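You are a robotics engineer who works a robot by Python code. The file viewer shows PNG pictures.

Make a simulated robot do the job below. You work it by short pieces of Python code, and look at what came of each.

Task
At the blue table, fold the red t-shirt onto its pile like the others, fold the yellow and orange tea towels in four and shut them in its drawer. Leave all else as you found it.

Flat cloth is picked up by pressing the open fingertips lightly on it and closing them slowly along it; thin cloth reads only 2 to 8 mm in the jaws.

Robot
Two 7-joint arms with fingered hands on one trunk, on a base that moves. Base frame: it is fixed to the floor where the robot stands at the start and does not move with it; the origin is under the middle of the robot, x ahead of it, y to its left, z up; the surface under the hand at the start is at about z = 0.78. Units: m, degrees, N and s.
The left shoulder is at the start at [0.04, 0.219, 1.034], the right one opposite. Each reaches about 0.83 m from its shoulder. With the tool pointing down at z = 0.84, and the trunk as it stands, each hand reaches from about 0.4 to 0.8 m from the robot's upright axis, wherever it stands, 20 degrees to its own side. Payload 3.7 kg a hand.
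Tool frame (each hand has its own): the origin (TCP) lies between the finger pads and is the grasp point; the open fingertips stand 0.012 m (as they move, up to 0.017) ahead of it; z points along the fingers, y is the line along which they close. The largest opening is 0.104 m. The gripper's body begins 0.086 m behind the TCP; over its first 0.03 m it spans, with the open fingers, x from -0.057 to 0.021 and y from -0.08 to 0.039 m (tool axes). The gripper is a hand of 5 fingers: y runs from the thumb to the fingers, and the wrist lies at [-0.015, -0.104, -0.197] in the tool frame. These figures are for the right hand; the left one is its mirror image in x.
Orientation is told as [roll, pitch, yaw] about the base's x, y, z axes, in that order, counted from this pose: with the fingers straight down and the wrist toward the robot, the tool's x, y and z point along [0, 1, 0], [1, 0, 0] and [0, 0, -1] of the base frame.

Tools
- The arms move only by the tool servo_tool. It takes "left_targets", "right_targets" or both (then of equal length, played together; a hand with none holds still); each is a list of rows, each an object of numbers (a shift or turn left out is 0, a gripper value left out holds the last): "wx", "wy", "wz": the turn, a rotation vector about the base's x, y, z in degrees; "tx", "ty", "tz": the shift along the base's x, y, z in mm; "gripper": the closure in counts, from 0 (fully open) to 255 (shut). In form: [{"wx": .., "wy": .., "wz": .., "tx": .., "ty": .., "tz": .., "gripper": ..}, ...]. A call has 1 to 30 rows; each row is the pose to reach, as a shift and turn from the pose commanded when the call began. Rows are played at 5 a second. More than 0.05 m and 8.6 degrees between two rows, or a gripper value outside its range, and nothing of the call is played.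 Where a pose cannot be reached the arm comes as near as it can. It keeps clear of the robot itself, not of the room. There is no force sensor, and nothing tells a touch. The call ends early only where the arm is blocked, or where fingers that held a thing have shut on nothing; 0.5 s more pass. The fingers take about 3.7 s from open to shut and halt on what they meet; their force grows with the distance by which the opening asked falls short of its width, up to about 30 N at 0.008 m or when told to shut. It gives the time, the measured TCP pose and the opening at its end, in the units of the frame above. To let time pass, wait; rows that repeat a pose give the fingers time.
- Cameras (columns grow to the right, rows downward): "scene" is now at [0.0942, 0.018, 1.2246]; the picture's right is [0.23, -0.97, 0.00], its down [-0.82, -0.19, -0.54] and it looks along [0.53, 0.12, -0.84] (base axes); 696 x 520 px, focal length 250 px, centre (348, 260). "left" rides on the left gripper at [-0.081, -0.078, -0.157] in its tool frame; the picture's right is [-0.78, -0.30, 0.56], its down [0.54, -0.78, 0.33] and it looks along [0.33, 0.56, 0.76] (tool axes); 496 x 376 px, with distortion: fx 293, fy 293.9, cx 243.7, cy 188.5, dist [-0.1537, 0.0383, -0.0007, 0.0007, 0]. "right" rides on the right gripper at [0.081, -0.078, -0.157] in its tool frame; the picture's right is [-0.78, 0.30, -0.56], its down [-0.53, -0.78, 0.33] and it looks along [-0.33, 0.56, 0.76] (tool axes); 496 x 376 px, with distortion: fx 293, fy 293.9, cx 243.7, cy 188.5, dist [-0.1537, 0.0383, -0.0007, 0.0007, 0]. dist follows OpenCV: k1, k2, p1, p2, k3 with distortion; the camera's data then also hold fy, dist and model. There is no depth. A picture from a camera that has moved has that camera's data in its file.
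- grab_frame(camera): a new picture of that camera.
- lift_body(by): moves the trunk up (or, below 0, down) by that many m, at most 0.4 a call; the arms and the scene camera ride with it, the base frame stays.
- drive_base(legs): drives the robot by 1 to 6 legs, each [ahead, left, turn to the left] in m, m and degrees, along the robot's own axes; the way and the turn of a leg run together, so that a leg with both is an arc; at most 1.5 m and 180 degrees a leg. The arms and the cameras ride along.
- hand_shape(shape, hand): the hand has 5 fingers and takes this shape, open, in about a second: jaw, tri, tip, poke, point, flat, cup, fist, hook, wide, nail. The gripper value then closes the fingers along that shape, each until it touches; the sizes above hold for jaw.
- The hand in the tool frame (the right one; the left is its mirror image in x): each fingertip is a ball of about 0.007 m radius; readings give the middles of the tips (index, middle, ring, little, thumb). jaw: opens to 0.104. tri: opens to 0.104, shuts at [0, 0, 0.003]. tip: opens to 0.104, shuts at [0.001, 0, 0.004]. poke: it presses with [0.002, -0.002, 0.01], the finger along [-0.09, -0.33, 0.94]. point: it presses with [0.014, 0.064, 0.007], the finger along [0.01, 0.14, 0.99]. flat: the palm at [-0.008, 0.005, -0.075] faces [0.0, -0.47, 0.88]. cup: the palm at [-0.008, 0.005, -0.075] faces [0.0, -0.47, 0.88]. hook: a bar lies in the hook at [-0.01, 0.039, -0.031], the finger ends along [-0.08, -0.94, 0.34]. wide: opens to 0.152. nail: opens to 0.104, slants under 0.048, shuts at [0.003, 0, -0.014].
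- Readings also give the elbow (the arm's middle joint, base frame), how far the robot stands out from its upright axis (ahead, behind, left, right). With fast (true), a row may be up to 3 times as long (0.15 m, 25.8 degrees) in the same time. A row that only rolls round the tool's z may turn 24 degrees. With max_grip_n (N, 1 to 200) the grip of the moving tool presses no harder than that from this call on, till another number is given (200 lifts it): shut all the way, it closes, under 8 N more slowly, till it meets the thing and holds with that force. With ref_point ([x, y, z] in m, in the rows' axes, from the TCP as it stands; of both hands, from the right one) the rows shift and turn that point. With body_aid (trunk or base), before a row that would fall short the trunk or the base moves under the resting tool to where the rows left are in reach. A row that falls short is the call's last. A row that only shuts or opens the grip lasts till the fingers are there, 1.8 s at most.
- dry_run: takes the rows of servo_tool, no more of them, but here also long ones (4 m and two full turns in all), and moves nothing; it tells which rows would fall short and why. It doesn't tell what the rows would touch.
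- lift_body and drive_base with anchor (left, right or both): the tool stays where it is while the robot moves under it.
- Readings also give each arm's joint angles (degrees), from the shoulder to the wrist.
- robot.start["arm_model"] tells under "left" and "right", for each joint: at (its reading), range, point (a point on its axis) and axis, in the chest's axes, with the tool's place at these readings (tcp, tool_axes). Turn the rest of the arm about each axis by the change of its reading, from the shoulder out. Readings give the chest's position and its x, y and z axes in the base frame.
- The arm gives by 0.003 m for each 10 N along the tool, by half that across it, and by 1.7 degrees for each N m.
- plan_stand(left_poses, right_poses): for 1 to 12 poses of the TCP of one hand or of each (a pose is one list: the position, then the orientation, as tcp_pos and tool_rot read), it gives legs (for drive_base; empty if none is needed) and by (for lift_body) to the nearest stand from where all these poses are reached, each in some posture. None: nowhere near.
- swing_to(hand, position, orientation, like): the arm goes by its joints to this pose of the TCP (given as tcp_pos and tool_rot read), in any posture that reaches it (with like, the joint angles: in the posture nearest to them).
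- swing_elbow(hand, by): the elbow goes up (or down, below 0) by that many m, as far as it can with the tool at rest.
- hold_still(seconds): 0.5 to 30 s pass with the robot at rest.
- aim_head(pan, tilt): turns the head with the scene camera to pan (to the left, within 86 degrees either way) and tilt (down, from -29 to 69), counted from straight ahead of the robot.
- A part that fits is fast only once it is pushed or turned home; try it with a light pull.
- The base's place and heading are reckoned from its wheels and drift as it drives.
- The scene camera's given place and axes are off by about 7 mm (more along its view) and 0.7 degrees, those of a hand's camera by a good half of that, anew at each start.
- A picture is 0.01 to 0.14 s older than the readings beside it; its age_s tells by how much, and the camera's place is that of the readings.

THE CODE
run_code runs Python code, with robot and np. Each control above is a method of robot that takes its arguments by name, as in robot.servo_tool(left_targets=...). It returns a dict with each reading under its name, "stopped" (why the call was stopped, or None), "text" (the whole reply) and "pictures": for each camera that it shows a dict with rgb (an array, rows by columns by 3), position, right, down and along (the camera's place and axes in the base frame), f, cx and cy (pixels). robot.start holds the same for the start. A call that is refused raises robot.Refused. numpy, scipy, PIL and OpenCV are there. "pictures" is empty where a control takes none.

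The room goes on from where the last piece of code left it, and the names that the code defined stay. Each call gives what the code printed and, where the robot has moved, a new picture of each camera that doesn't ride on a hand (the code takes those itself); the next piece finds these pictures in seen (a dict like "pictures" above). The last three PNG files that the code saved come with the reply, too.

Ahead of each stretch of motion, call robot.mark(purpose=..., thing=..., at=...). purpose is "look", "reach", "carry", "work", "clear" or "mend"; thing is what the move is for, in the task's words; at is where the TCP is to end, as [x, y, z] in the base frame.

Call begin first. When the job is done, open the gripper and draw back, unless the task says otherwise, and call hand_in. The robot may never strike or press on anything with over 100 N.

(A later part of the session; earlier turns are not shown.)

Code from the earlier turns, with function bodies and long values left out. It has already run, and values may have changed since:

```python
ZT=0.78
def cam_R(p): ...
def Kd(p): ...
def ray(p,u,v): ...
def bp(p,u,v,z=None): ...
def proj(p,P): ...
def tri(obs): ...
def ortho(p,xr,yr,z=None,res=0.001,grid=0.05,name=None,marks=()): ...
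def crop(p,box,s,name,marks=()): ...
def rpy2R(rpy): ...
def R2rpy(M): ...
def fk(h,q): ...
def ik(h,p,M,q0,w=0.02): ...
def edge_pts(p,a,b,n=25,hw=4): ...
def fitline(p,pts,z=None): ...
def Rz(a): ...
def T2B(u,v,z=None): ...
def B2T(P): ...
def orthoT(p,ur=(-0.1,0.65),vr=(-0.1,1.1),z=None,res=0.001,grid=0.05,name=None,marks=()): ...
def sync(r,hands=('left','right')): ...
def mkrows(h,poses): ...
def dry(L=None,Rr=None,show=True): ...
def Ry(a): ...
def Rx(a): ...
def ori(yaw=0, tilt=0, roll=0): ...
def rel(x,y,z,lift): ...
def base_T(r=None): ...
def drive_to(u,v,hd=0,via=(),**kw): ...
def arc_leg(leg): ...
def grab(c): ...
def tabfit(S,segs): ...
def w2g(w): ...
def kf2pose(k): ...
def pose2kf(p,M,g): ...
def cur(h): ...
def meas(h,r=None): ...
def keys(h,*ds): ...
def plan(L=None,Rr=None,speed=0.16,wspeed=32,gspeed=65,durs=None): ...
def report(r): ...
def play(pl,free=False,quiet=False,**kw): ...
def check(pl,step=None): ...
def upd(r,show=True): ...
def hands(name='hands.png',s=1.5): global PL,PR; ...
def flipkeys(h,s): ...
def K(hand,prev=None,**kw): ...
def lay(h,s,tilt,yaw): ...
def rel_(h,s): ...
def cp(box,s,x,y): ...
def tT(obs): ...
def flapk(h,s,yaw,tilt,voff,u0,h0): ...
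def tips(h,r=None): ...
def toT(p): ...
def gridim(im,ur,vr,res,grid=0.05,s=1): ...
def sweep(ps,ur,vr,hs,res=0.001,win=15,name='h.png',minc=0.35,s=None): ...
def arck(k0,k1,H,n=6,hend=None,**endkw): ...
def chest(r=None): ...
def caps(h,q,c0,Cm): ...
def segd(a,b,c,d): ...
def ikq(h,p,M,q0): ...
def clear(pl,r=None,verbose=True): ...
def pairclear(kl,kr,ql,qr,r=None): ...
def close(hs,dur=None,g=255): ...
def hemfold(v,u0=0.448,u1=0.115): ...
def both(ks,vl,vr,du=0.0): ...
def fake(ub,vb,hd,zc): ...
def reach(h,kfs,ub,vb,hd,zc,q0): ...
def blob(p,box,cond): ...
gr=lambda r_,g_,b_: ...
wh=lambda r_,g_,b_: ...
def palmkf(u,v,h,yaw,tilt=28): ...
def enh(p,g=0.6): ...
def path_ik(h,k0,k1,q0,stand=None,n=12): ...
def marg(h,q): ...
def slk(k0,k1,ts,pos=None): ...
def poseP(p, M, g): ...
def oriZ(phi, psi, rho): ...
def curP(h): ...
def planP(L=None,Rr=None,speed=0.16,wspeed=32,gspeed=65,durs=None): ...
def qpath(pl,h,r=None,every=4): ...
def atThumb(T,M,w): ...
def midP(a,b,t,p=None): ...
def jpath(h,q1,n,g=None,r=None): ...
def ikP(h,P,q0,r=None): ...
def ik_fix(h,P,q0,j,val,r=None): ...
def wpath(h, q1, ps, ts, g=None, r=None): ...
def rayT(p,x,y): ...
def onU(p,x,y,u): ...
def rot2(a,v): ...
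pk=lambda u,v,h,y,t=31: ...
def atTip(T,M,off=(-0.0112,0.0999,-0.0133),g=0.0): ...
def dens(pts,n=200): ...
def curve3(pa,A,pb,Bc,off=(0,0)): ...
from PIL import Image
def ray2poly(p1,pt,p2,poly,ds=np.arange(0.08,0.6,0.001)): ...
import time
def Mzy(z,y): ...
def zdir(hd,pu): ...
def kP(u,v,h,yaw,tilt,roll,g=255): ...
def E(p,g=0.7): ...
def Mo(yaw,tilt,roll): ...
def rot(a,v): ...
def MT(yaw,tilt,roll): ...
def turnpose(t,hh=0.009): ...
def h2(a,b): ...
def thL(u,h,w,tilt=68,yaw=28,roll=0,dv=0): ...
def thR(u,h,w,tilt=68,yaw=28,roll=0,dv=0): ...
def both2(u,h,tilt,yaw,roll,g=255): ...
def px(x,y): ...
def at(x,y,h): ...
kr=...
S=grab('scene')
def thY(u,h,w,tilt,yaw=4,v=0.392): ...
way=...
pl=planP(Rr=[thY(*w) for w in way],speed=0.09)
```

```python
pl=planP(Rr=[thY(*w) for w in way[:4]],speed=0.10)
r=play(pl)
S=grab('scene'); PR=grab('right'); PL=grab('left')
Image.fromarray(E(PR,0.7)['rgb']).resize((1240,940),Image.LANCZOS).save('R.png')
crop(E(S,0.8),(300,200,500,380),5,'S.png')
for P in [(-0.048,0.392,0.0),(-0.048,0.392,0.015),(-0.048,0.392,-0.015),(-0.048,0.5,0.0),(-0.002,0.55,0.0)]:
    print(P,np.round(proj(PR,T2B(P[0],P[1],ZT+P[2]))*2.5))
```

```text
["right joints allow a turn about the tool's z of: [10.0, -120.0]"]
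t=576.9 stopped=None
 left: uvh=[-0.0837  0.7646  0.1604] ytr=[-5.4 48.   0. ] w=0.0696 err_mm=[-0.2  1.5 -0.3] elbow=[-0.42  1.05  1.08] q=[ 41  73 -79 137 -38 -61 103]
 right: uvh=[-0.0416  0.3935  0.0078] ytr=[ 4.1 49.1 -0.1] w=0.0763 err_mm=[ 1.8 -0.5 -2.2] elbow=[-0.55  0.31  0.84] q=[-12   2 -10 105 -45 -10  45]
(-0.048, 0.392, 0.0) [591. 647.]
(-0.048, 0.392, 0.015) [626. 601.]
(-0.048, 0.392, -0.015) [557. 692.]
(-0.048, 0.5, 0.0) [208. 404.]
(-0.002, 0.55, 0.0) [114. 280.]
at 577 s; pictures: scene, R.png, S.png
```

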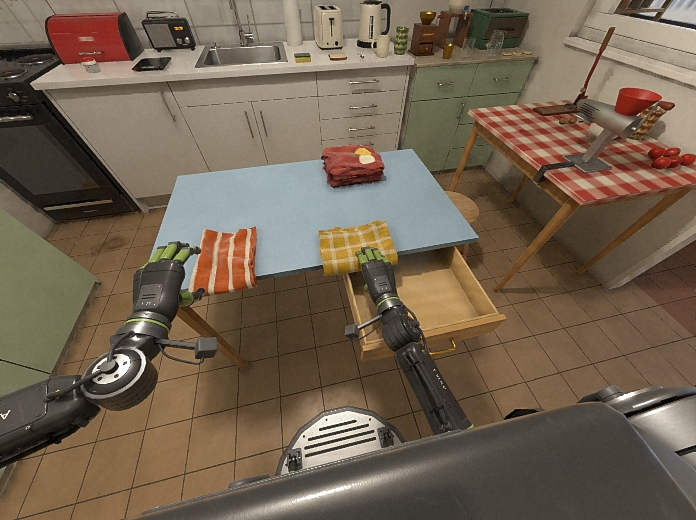

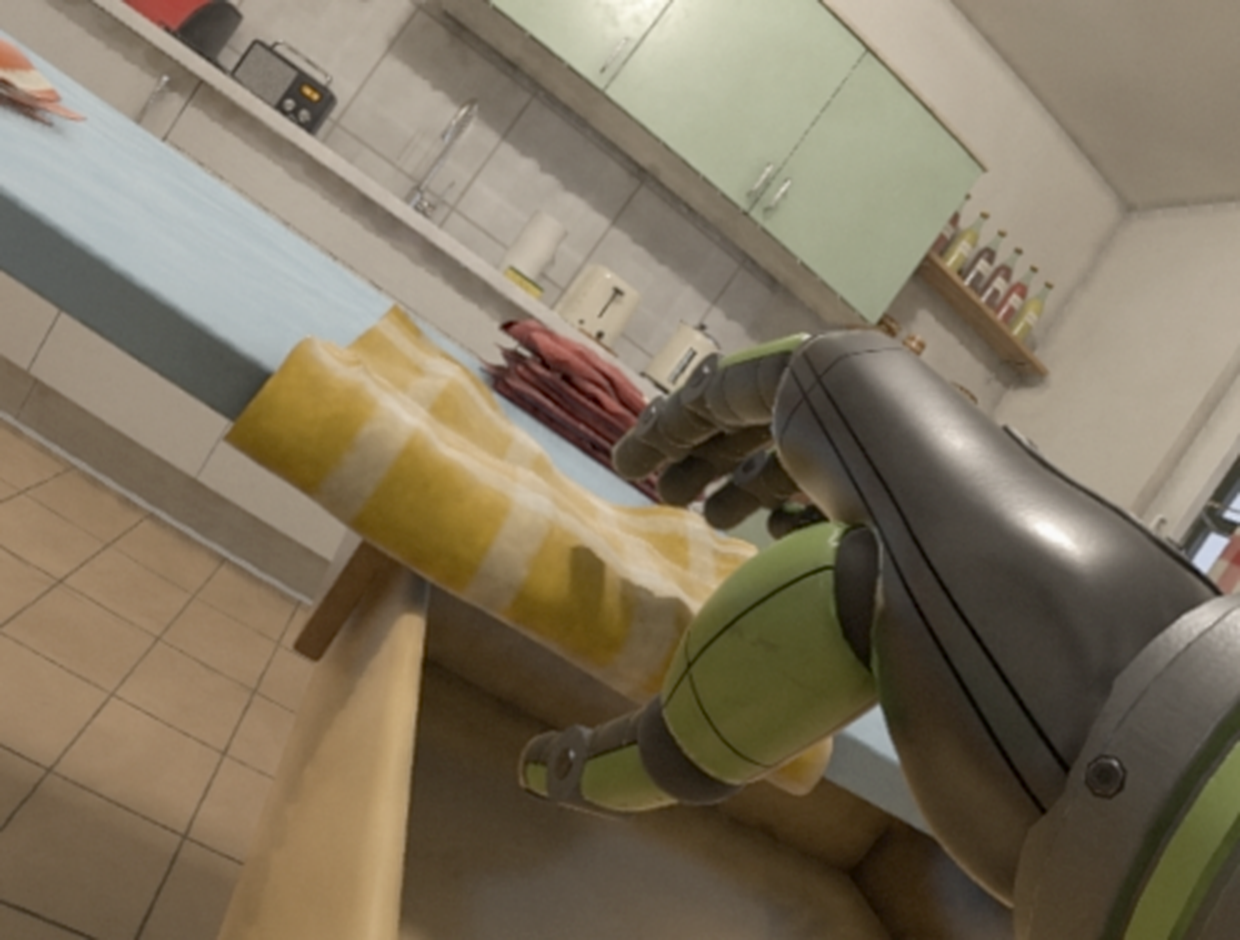

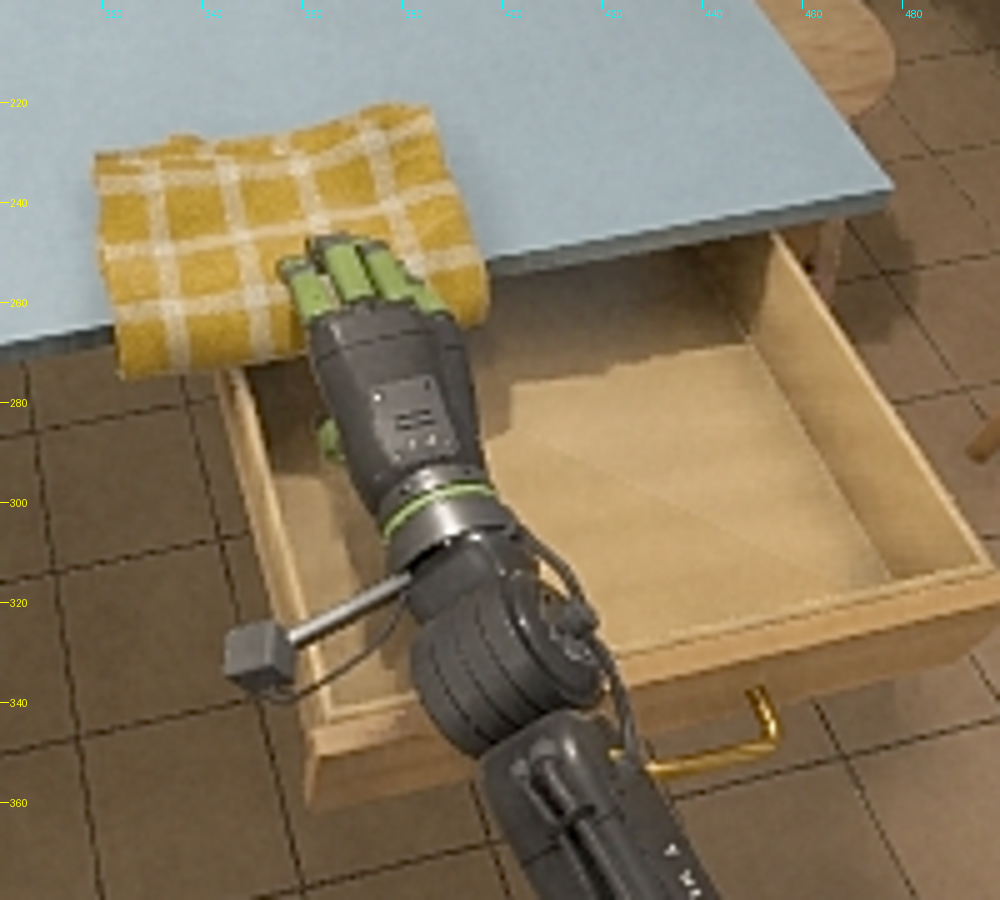

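```python
print('back corner',[np.round(B2T(bp(PR,850/2.5,868/2.5,ZT+h)),3) for h in (-0.105,-0.112)])
way2=[(-0.04,-0.029,0.078,50),(-0.025,-0.018,0.062,52),(-0.018,-0.003,0.042,54),(-0.015,0.008,0.02,55)]
ps=[thY(*w) for w in way2]; b=list(thY(-0.013,0.014,0.0,55)); b[2]=255.; ps.append(tuple(b))
pl=planP(Rr=ps,speed=0.06)
r=play(pl)
r=close(['right'],dur=0.4)
S=grab('scene'); PR=grab('right'); PL=grab('left')
Image.fromarray(E(PR,0.7)['rgb']).resize((1240,940),Image.LANCZOS).save('R.png')
crop(E(S,0.8),(300,200,500,380),5,'S.png')
```

```text
back corner [array([0.148, 0.055, 0.675]), array([0.164, 0.037, 0.668])]
["right joints allow a turn about the tool's z of: [0.0, -120.0]"]
t=581.9 stopped=None
 left: uvh=[-0.0836  0.7641  0.1604] ytr=[-5.5 48.  -0. ] w=0.0696 err_mm=[-0.1  1.  -0.3] elbow=[-0.42  1.05  1.08] q=[ 41  73 -79 137 -38 -61 103]
 right: uvh=[-0.0095  0.3911  0.0197] ytr=[ 3.9 54.9  0.3] w=0.0067 err_mm=[ 1.1 -1.1 -1.2] elbow=[-0.52  0.34  0.84] q=[ -8  -4  -4  98 -47   1  43]
["right joints allow a turn about the tool's z of: [0.0, -120.0]"]
t=582.7 stopped=None
 left: uvh=[-0.0836  0.7641  0.1604] ytr=[-5.5 48.  -0. ] w=0.0696 err_mm=[-0.1  1.  -0.3] elbow=[-0.42  1.05  1.08] q=[ 41  73 -79 137 -38 -61 103]
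 right: uvh=[-0.0092  0.3908  0.02  ] ytr=[ 3.9 54.9  0.3] w=0.0058 err_mm=[ 1.4 -1.3 -0.9] elbow=[-0.52  0.34  0.84] q=[ -8  -4  -4  98 -47   1  43]
right [[3.8, 11.9, 3.3], [-9.9, 10.2, 2.7], [-27.4, 5.9, 0.5], [0.8, -3.4, 0.4]]
at 583 s; pictures: scene, R.png, S.png
```

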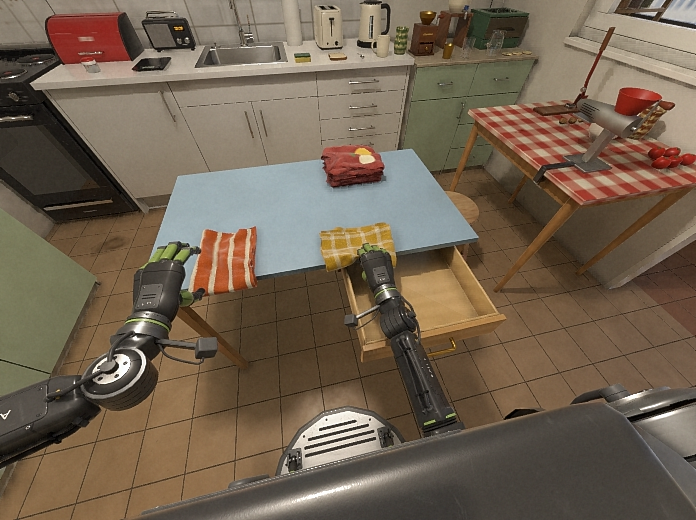

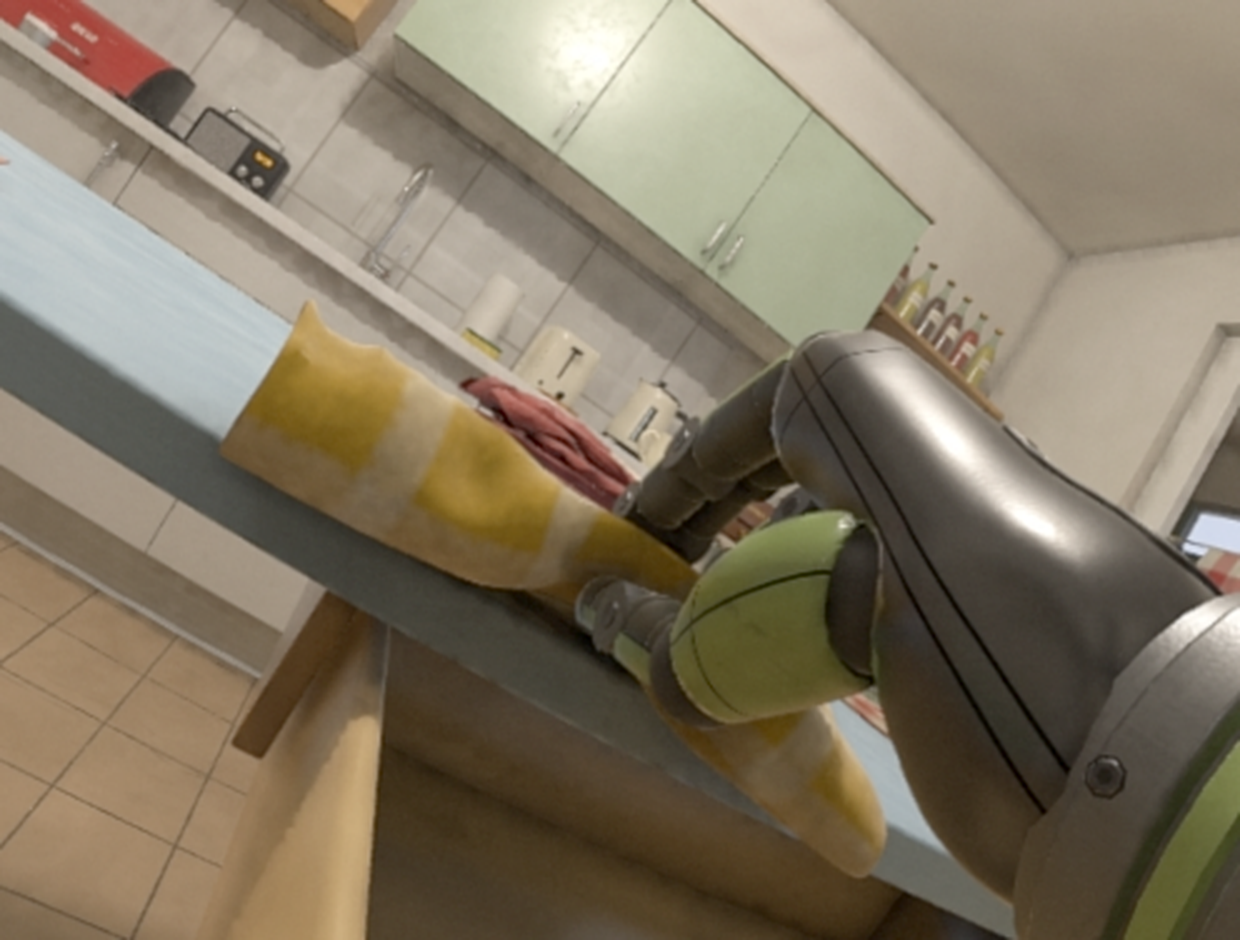

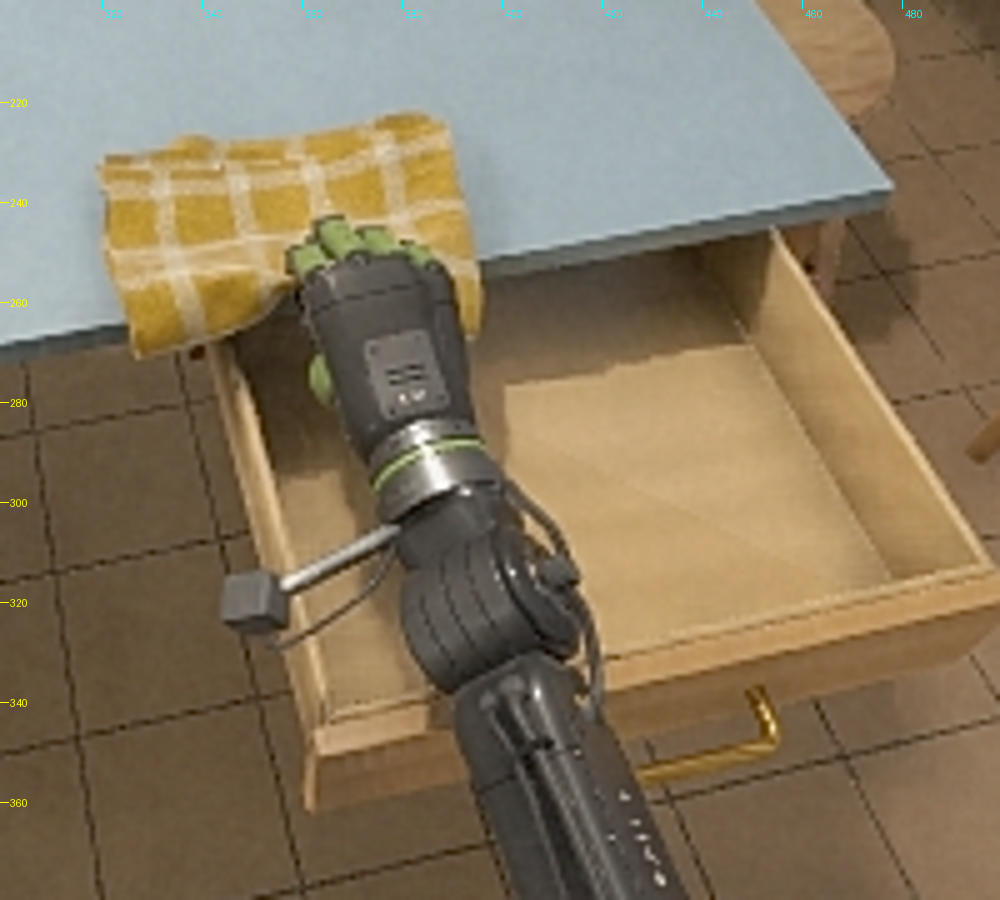

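```python
robot.mark(purpose='carry', thing='yellow tea towel', at=[float(x) for x in T2B(-0.158,0.25,ZT-0.08)])
kr=keys('right',dict(u=-0.028,v=0.391,h=0.07,tilt=50),dict(u=-0.07,v=0.384,h=0.14,tilt=43),dict(u=-0.088,v=0.325,h=0.162,tilt=40),dict(u=-0.092,v=0.25,h=0.135,tilt=40))
pl=plan(Rr=kr,speed=0.10)
ok=check(pl); qpath(pl,'right',every=4)
if ok:
    r=play(pl)
    time.sleep(0.5)
    S=grab('scene'); PR=grab('right'); PL=grab('left'); hands()
    crop(E(S,0.8),(320,170,540,380),5,'S.png')
```

```text
14 rows (step 1 ): ['every row is in reach']
right 3 [ -5.  16. -21. 121. -30. -34.  42.] 0.0 [-0.51  0.23  0.85]
right 7 [ -2.  25. -20. 137. -15. -55.  36.] 0.0 [-0.49  0.19  0.87]
right 11 [-13.  41.  -3. 137.  -0. -45.  40.] 0.0 [-0.54  0.11  0.92]
right 13 [-19.  44.   2. 134.   2. -37.  41.] 0.0 [-0.56  0.1   0.94]
["right joints allow a turn about the tool's z of: [70.0, -50.0]"]
t=586.4 stopped=None
 left: uvh=[-0.0836  0.7631  0.1608] ytr=[-5.5 48.   0.1] w=0.0696 err_mm=[-0.1  0.1  0.1] elbow=[-0.42  1.05  1.08] q=[ 41  73 -79 137 -38 -61 103]
 right: uvh=[-0.0908  0.2481  0.1341] ytr=[ 4.  39.9 -0.3] w=0.0052 err_mm=[ 1.2 -1.9 -0.9] elbow=[-0.55  0.09  0.94] q=[-19  46   1 134   0 -37  45]
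at 587 s; pictures: scene, hands.png, S.png
```

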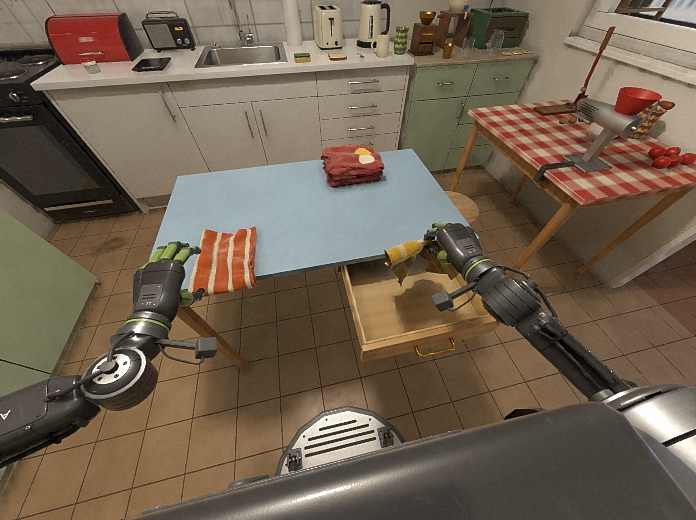

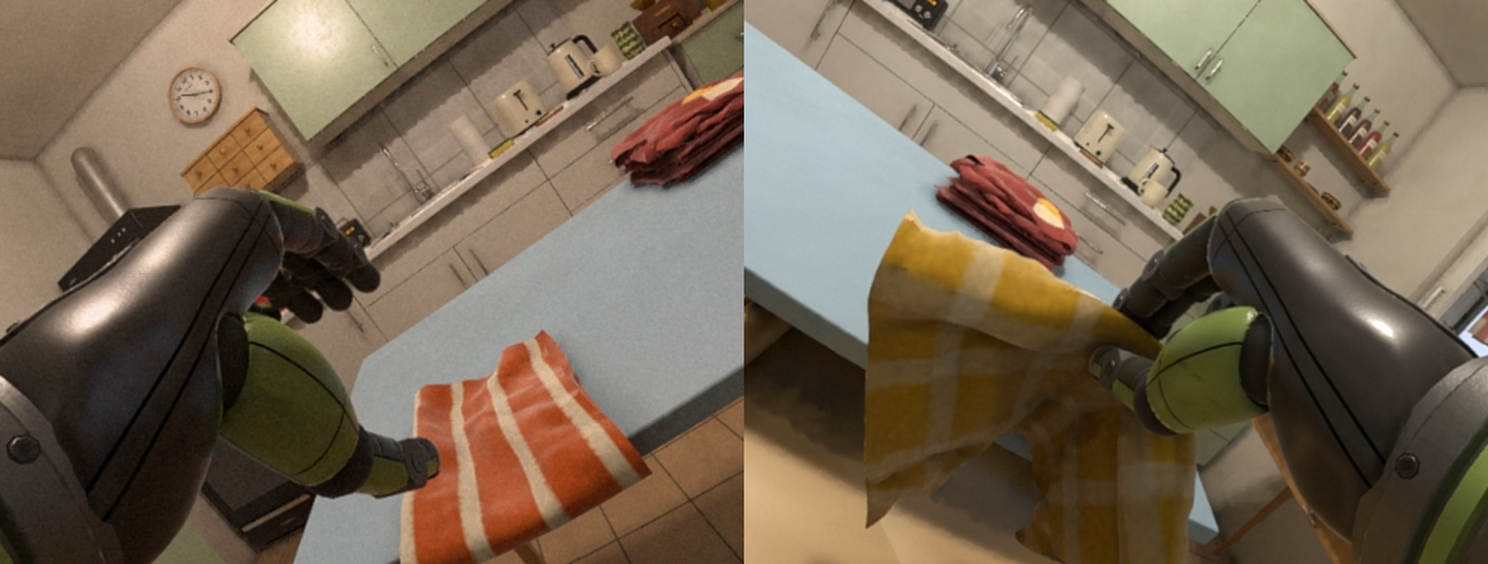

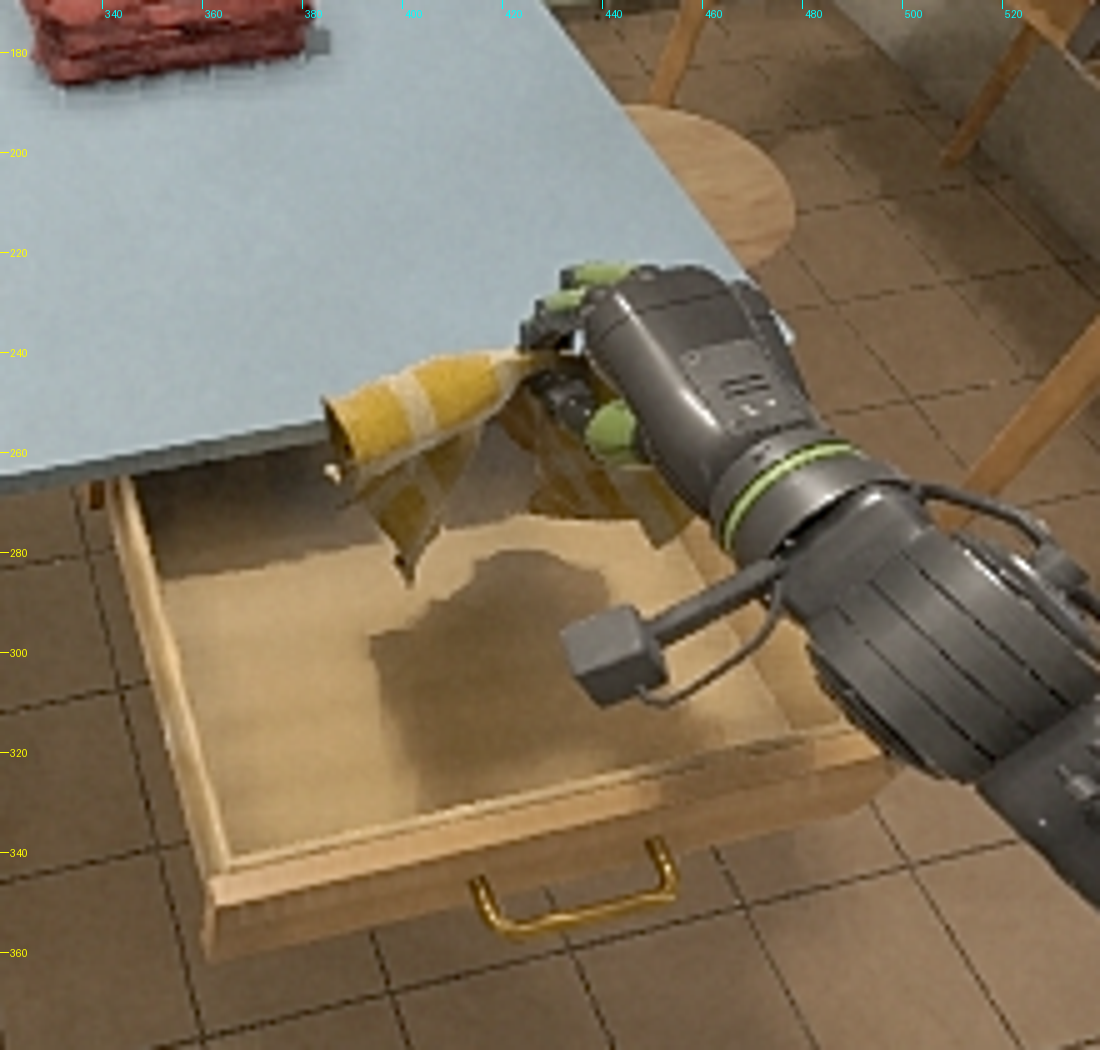

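```python
print('corner L',tT([(S,401.5,286.5),(PR,(867-744)/1.5,527/1.5)]))
print('spine L',tT([(S,384,249.5),(PR,(910-744)/1.5,212/1.5)]))
print('mid',tT([(S,425.5,271),(PR,(1016-744)/1.5,537/1.5)]))
for uu in (-0.12,-0.09,-0.06): print(uu,np.round(onU(S,451,279,uu),3))
crop(E(PR,0.6),(60,120,330,376),4,'R.png')
crop(E(S,0.7),(375,225,475,300),11,'S.png')
```

```text
corner L (array([-0.1094,  0.2938, -0.0074]), array([0.0067, 0.0067]))
spine L (array([-0.0896,  0.3534,  0.1381]), array([0.0055, 0.0055]))
mid (array([-0.1097,  0.2343,  0.0403]), array([0.0035, 0.0035]))
-0.12 [-0.12   0.152 -0.011]
-0.09 [-0.09   0.118 -0.065]
-0.06 [-0.06   0.084 -0.12 ]
at 587 s; pictures: R.png, S.png
```

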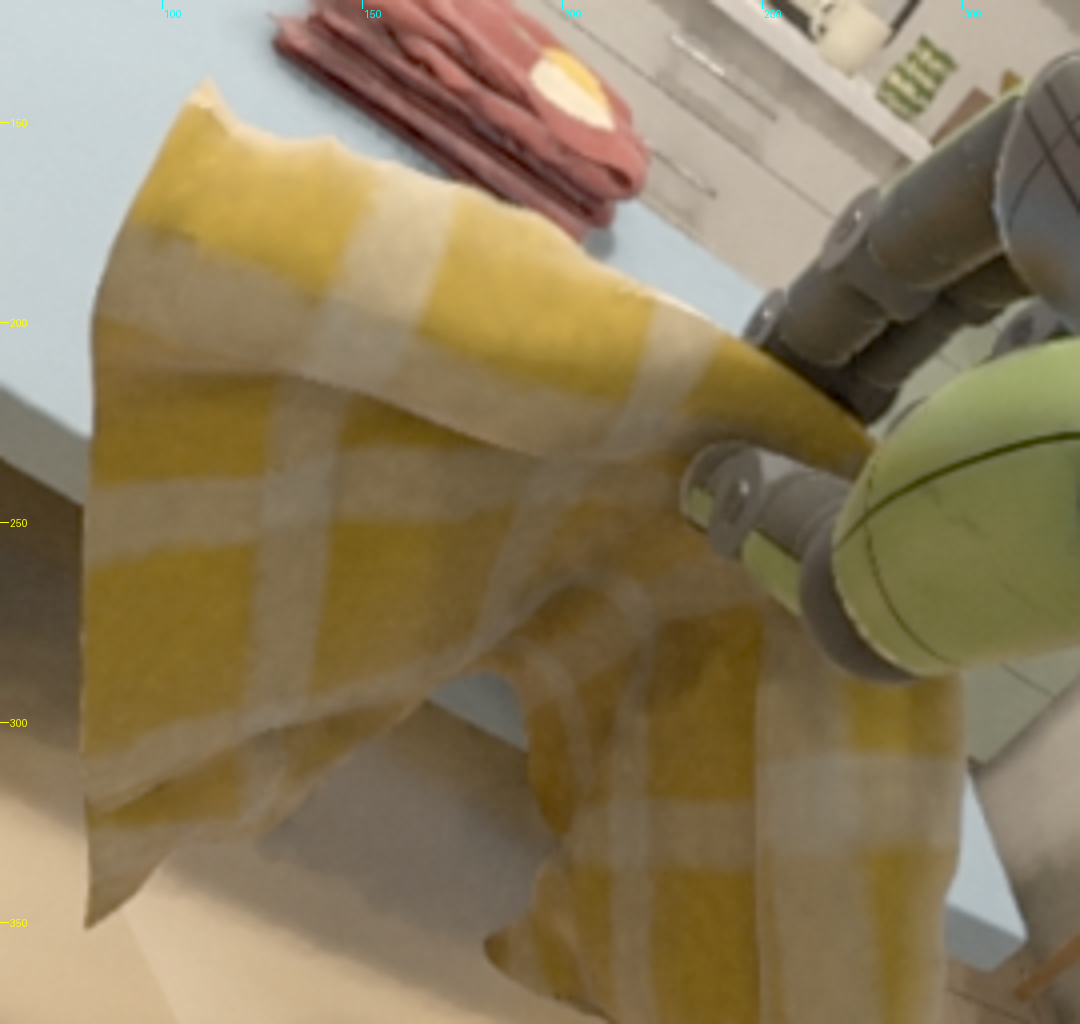

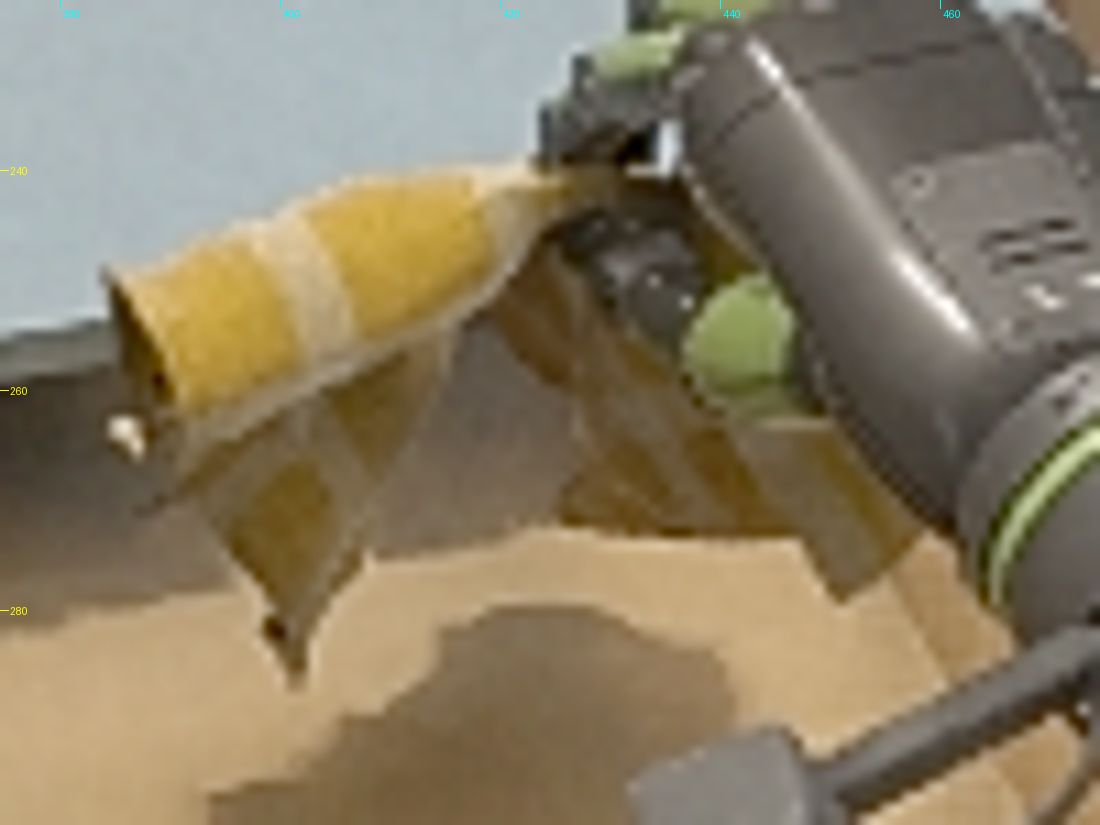

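```python
robot.mark(purpose='mend', thing='yellow tea towel', at=[float(x) for x in T2B(-0.045,0.25,ZT+0.024)])
kr=keys('right',dict(u=-0.04,v=0.25,h=0.195,tilt=44),dict(u=0.10,v=0.25,h=0.215,tilt=48),dict(u=0.165,v=0.25,h=0.185,tilt=50),dict(u=0.10,v=0.25,h=0.118,tilt=52),dict(u=0.03,v=0.25,h=0.058,tilt=54),dict(u=-0.045,v=0.25,h=0.024,tilt=54))
pl=plan(Rr=kr,speed=0.11)
ok=check(pl); qpath(pl,'right',every=5)
if ok:
    r=play(pl)
    S=grab('scene'); PR=grab('right'); PL=grab('left'); hands()
    crop(E(S,0.8),(320,170,540,380),5,'S.png')
```

```text
26 rows (step 1 ): ['every row is in reach']
right 4 [  4.  48.  -8. 127.   6. -42.  44.] 0.0 [-0.47  0.08  0.95]
right 9 [ 27.  41. -20. 104.   9. -35.  37.] 0.0 [-0.37  0.11  0.95]
right 14 [ 31.  32. -22.  84.   3. -20.  35.] 0.0 [-0.34  0.15  0.93]
right 19 [  8.  26.  -8.  94.  -9. -10.  35.] 0.0 [-0.44  0.18  0.88]
right 24 [-12.  19.   1. 102. -13.   2.  33.] 0.0 [-0.54  0.21  0.86]
right 25 [-14.  19.   2. 103. -14.   3.  32.] 0.0003 [-0.56  0.21  0.86]
["right joints allow a turn about the tool's z of: [30.0, -270.0]"]
t=593.0 stopped=None
 left: uvh=[-0.0836  0.7637  0.1607] ytr=[-5.5 48.   0.1] w=0.0696 err_mm=[-0.1  0.6  0. ] elbow=[-0.42  1.05  1.08] q=[ 41  73 -79 137 -38 -61 103]
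 right: uvh=[-0.0441  0.2488  0.0235] ytr=[ 3.9 53.9  0. ] w=0.0052 err_mm=[ 0.9 -1.2 -0.5] elbow=[-0.56  0.21  0.86] q=[-14  19   2 103  -9   3  28]
at 593 s; pictures: scene, hands.png, S.png
```

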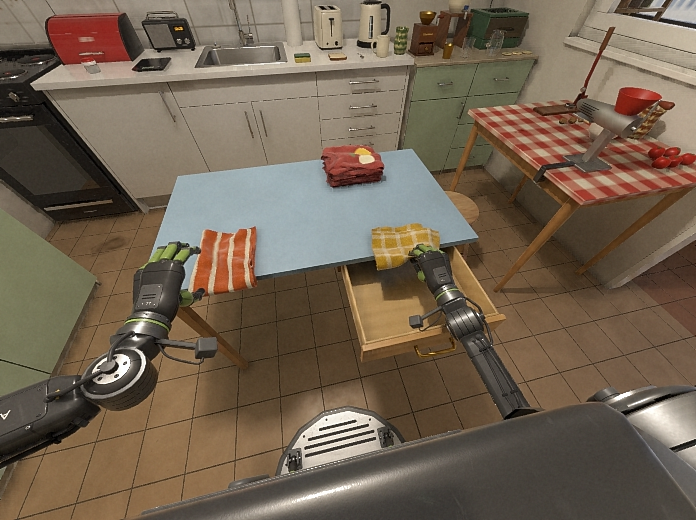

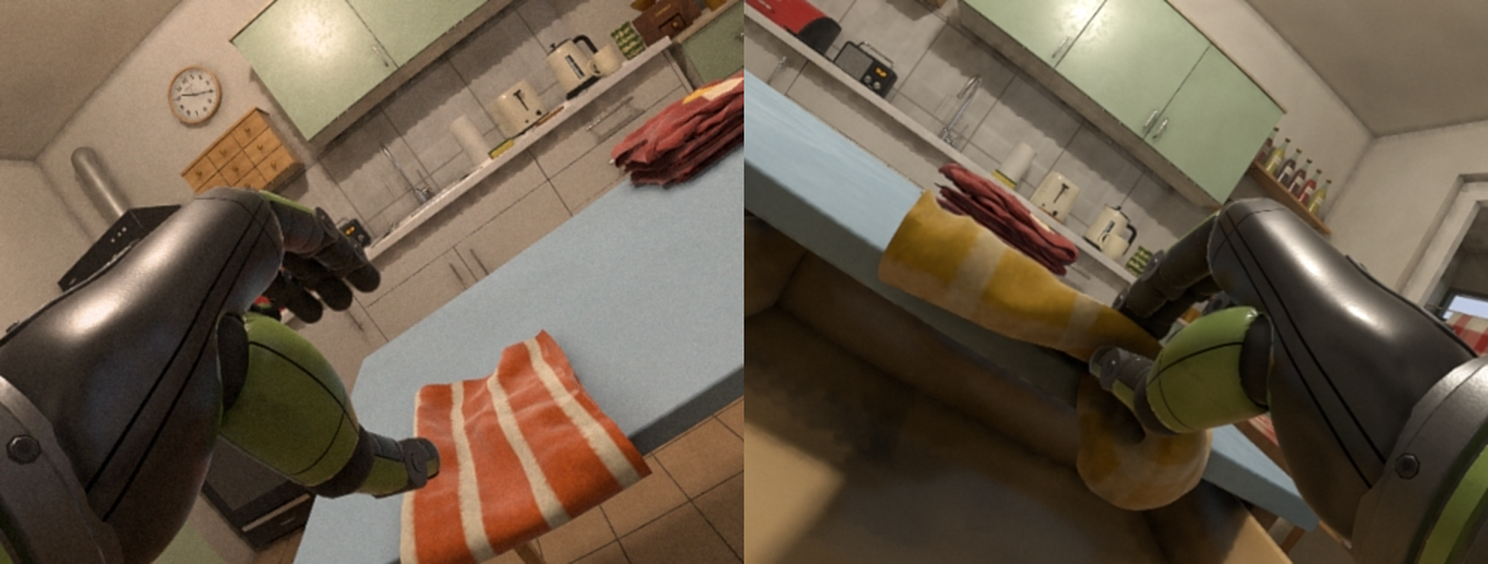

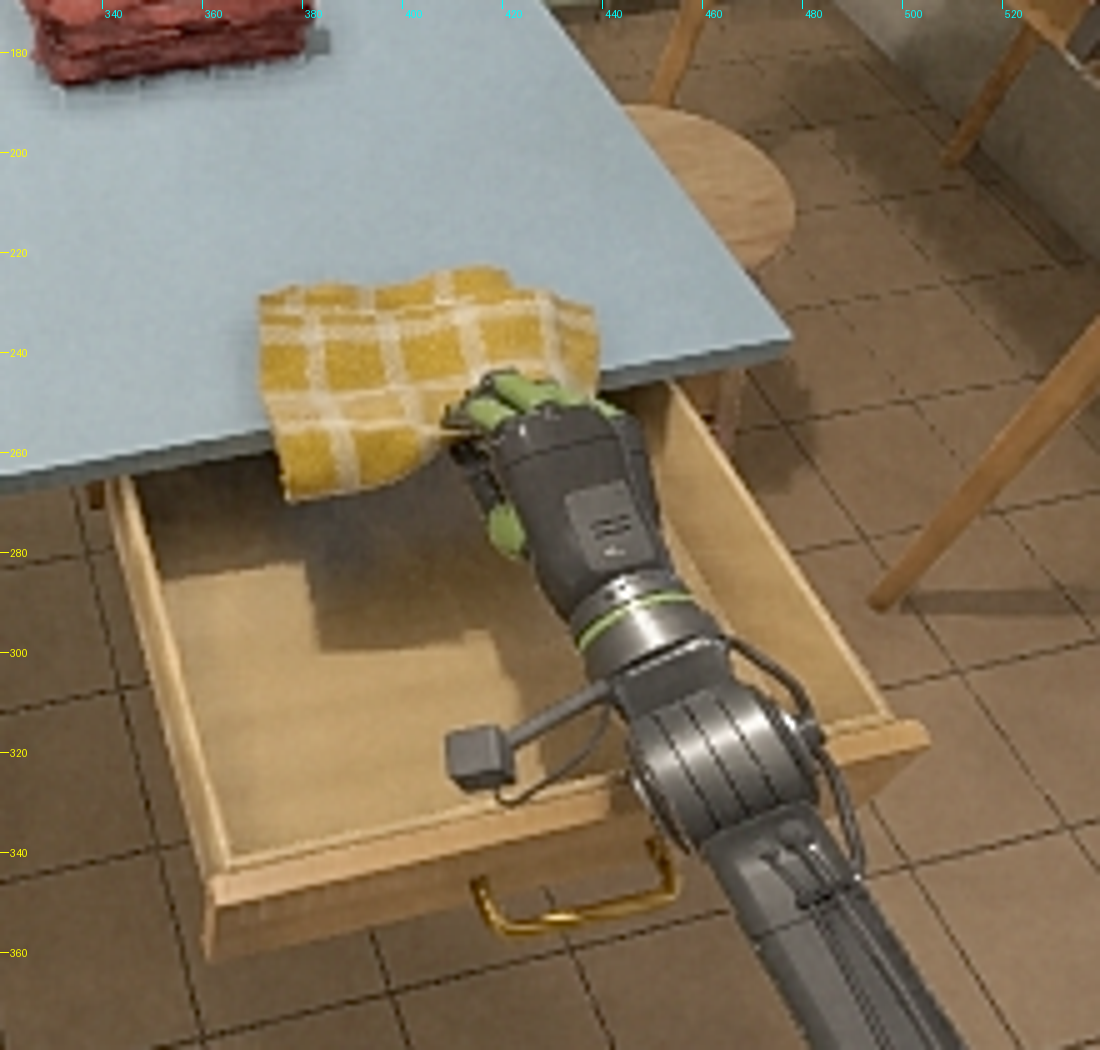

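```python
o=orthoT(S,ur=(-0.15,0.2),vr=(0.05,0.45),z=ZT+0.01,res=0.0004,name='ortho.png')
crop(E(PR,0.55),(150,190,360,376),5,'R.png')
p,M,g=curP('left'); print(np.round(proj(PL,T2B(0.08,0.2,ZT)),0))
```

```text
[1563. -249.]
at 593 s; pictures: ortho.png, R.png
```

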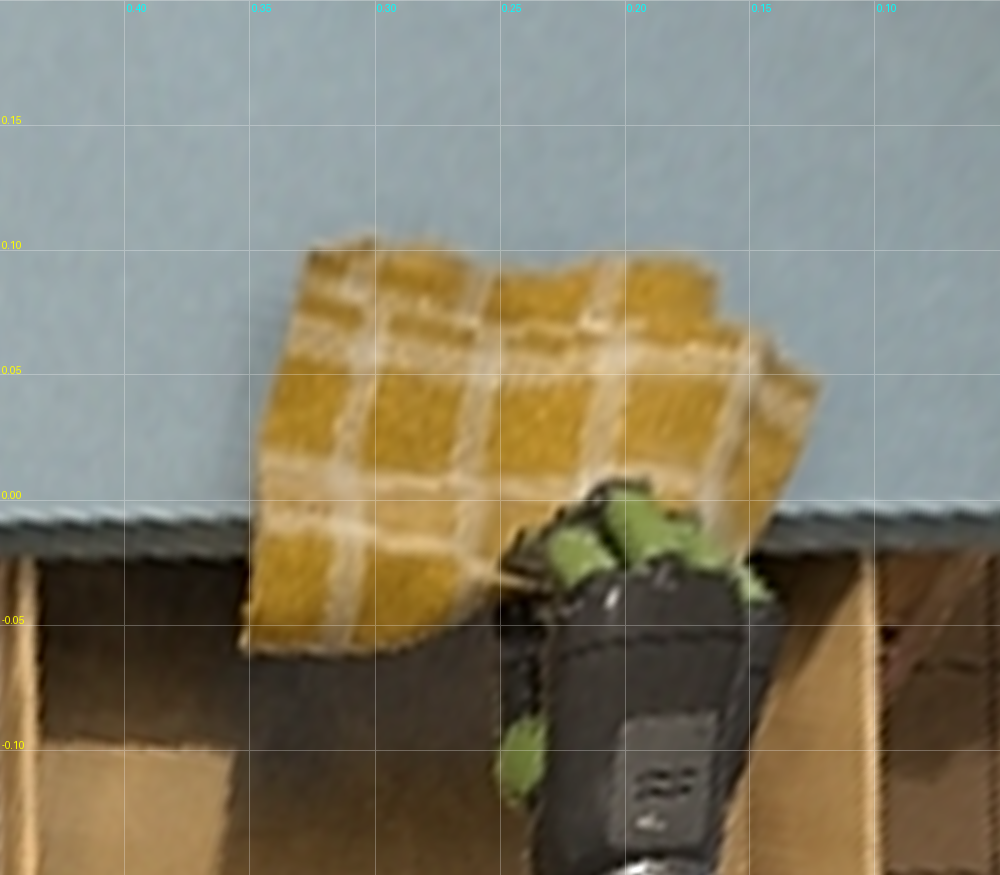

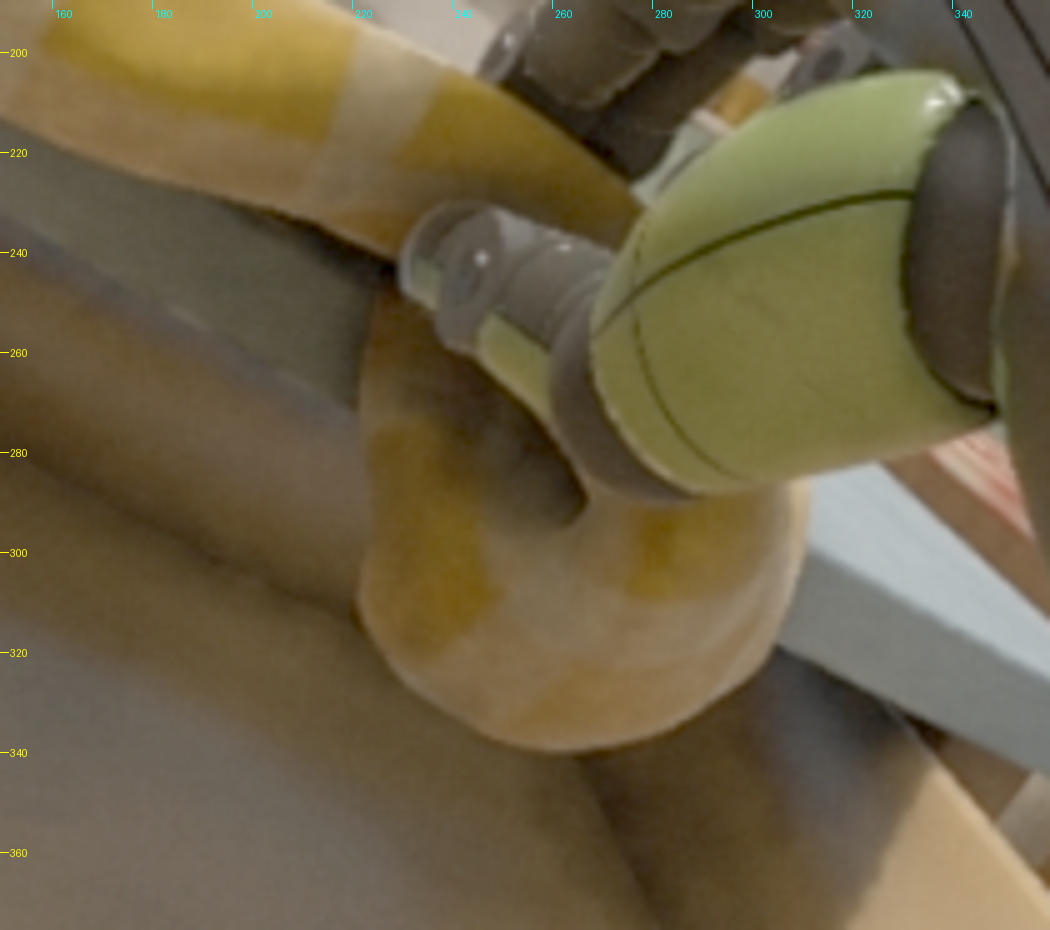

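```python
robot.mark(purpose='mend', thing='yellow tea towel', at=[float(x) for x in T2B(0.10,0.37,ZT+0.035)])
kr=keys('right',dict(u=-0.06,v=0.255,h=0.09,tilt=47),dict(u=-0.088,v=0.29,h=0.15,tilt=33),dict(u=-0.085,v=0.335,h=0.125,tilt=20),dict(u=-0.07,v=0.345,h=0.072,tilt=12),dict(u=-0.005,v=0.355,h=0.052,tilt=4),dict(u=0.075,v=0.368,h=0.045,tilt=-4))
pl=plan(Rr=kr,speed=0.09)
ok=check(pl); qpath(pl,'right',every=4); clear(pl)
```

```text
23 rows (step 1 ): ['every row is in reach']
right 3 [-16.  30.  -0. 121.  -3. -21.  32.] 0.0 [-0.56  0.16  0.89]
right 7 [ -6.  39.  -5. 138.   8. -56.  33.] 0.0 [-0.51  0.12  0.91]
right 11 [ 11.  32. -19. 132.  11. -79.  32.] 0.0 [-0.43  0.15  0.9 ]
right 15 [ 18.  28. -24. 118.  14. -79.  29.] 0.0 [-0.4   0.17  0.89]
right 19 [ 34.  21. -27.  94.  19. -80.  23.] 0.0 [-0.32  0.21  0.92]
right 22 [ 44.  15. -28.  76.  21. -78.  19.] 0.0 [-0.28  0.24  0.95]
arm-arm (np.float64(0.224), (13, 'Lcam', 'Rcam')) table (np.float64(0.085), (22, 'Rpalm')) ikerr 0.0
at 593 s; pictures: scene
```

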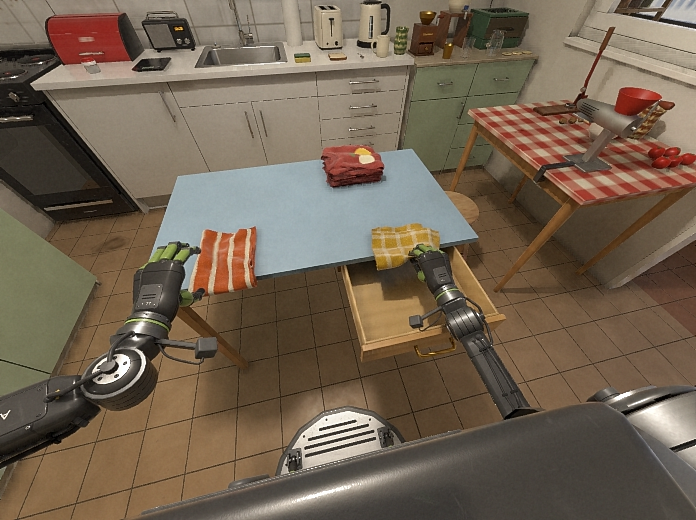

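```python
print(np.round(cur('right'),3), base_T())
robot.mark(purpose='mend', thing='yellow tea towel', at=[float(x) for x in T2B(0.10,0.37,ZT+0.035)])
pl=plan(Rr=kr[:3],speed=0.09)
r=play(pl)
S=grab('scene'); PR=grab('right'); PL=grab('left')
Image.fromarray(E(PR,0.6)['rgb']).resize((1240,940),Image.LANCZOS).save('R.png')
crop(E(S,0.7),(320,190,500,350),6,'S.png')
```

```text
[-4.50e-02  2.50e-01  2.40e-02  4.00e+00  5.40e+01  0.00e+00  2.55e+02] (np.float64(-0.5387411032319971), np.float64(0.5386794164327895), 0.0)
["right joints allow a turn about the tool's z of: [80.0, -250.0]"]
t=595.8 stopped=None
 left: uvh=[-0.0833  0.7634  0.1605] ytr=[-5.5 48.   0.1] w=0.0696 err_mm=[ 0.2  0.4 -0.2] elbow=[-0.42  1.05  1.08] q=[ 41  73 -79 137 -38 -61 103]
 right: uvh=[-0.0834  0.3342  0.124 ] ytr=[ 4.1 20.  -0.2] w=0.0046 err_mm=[ 1.6 -0.8 -1. ] elbow=[-0.43  0.14  0.9 ] q=[ 10  34 -18 135  11 -78  34]
at 597 s; pictures: scene, R.png, S.png
```

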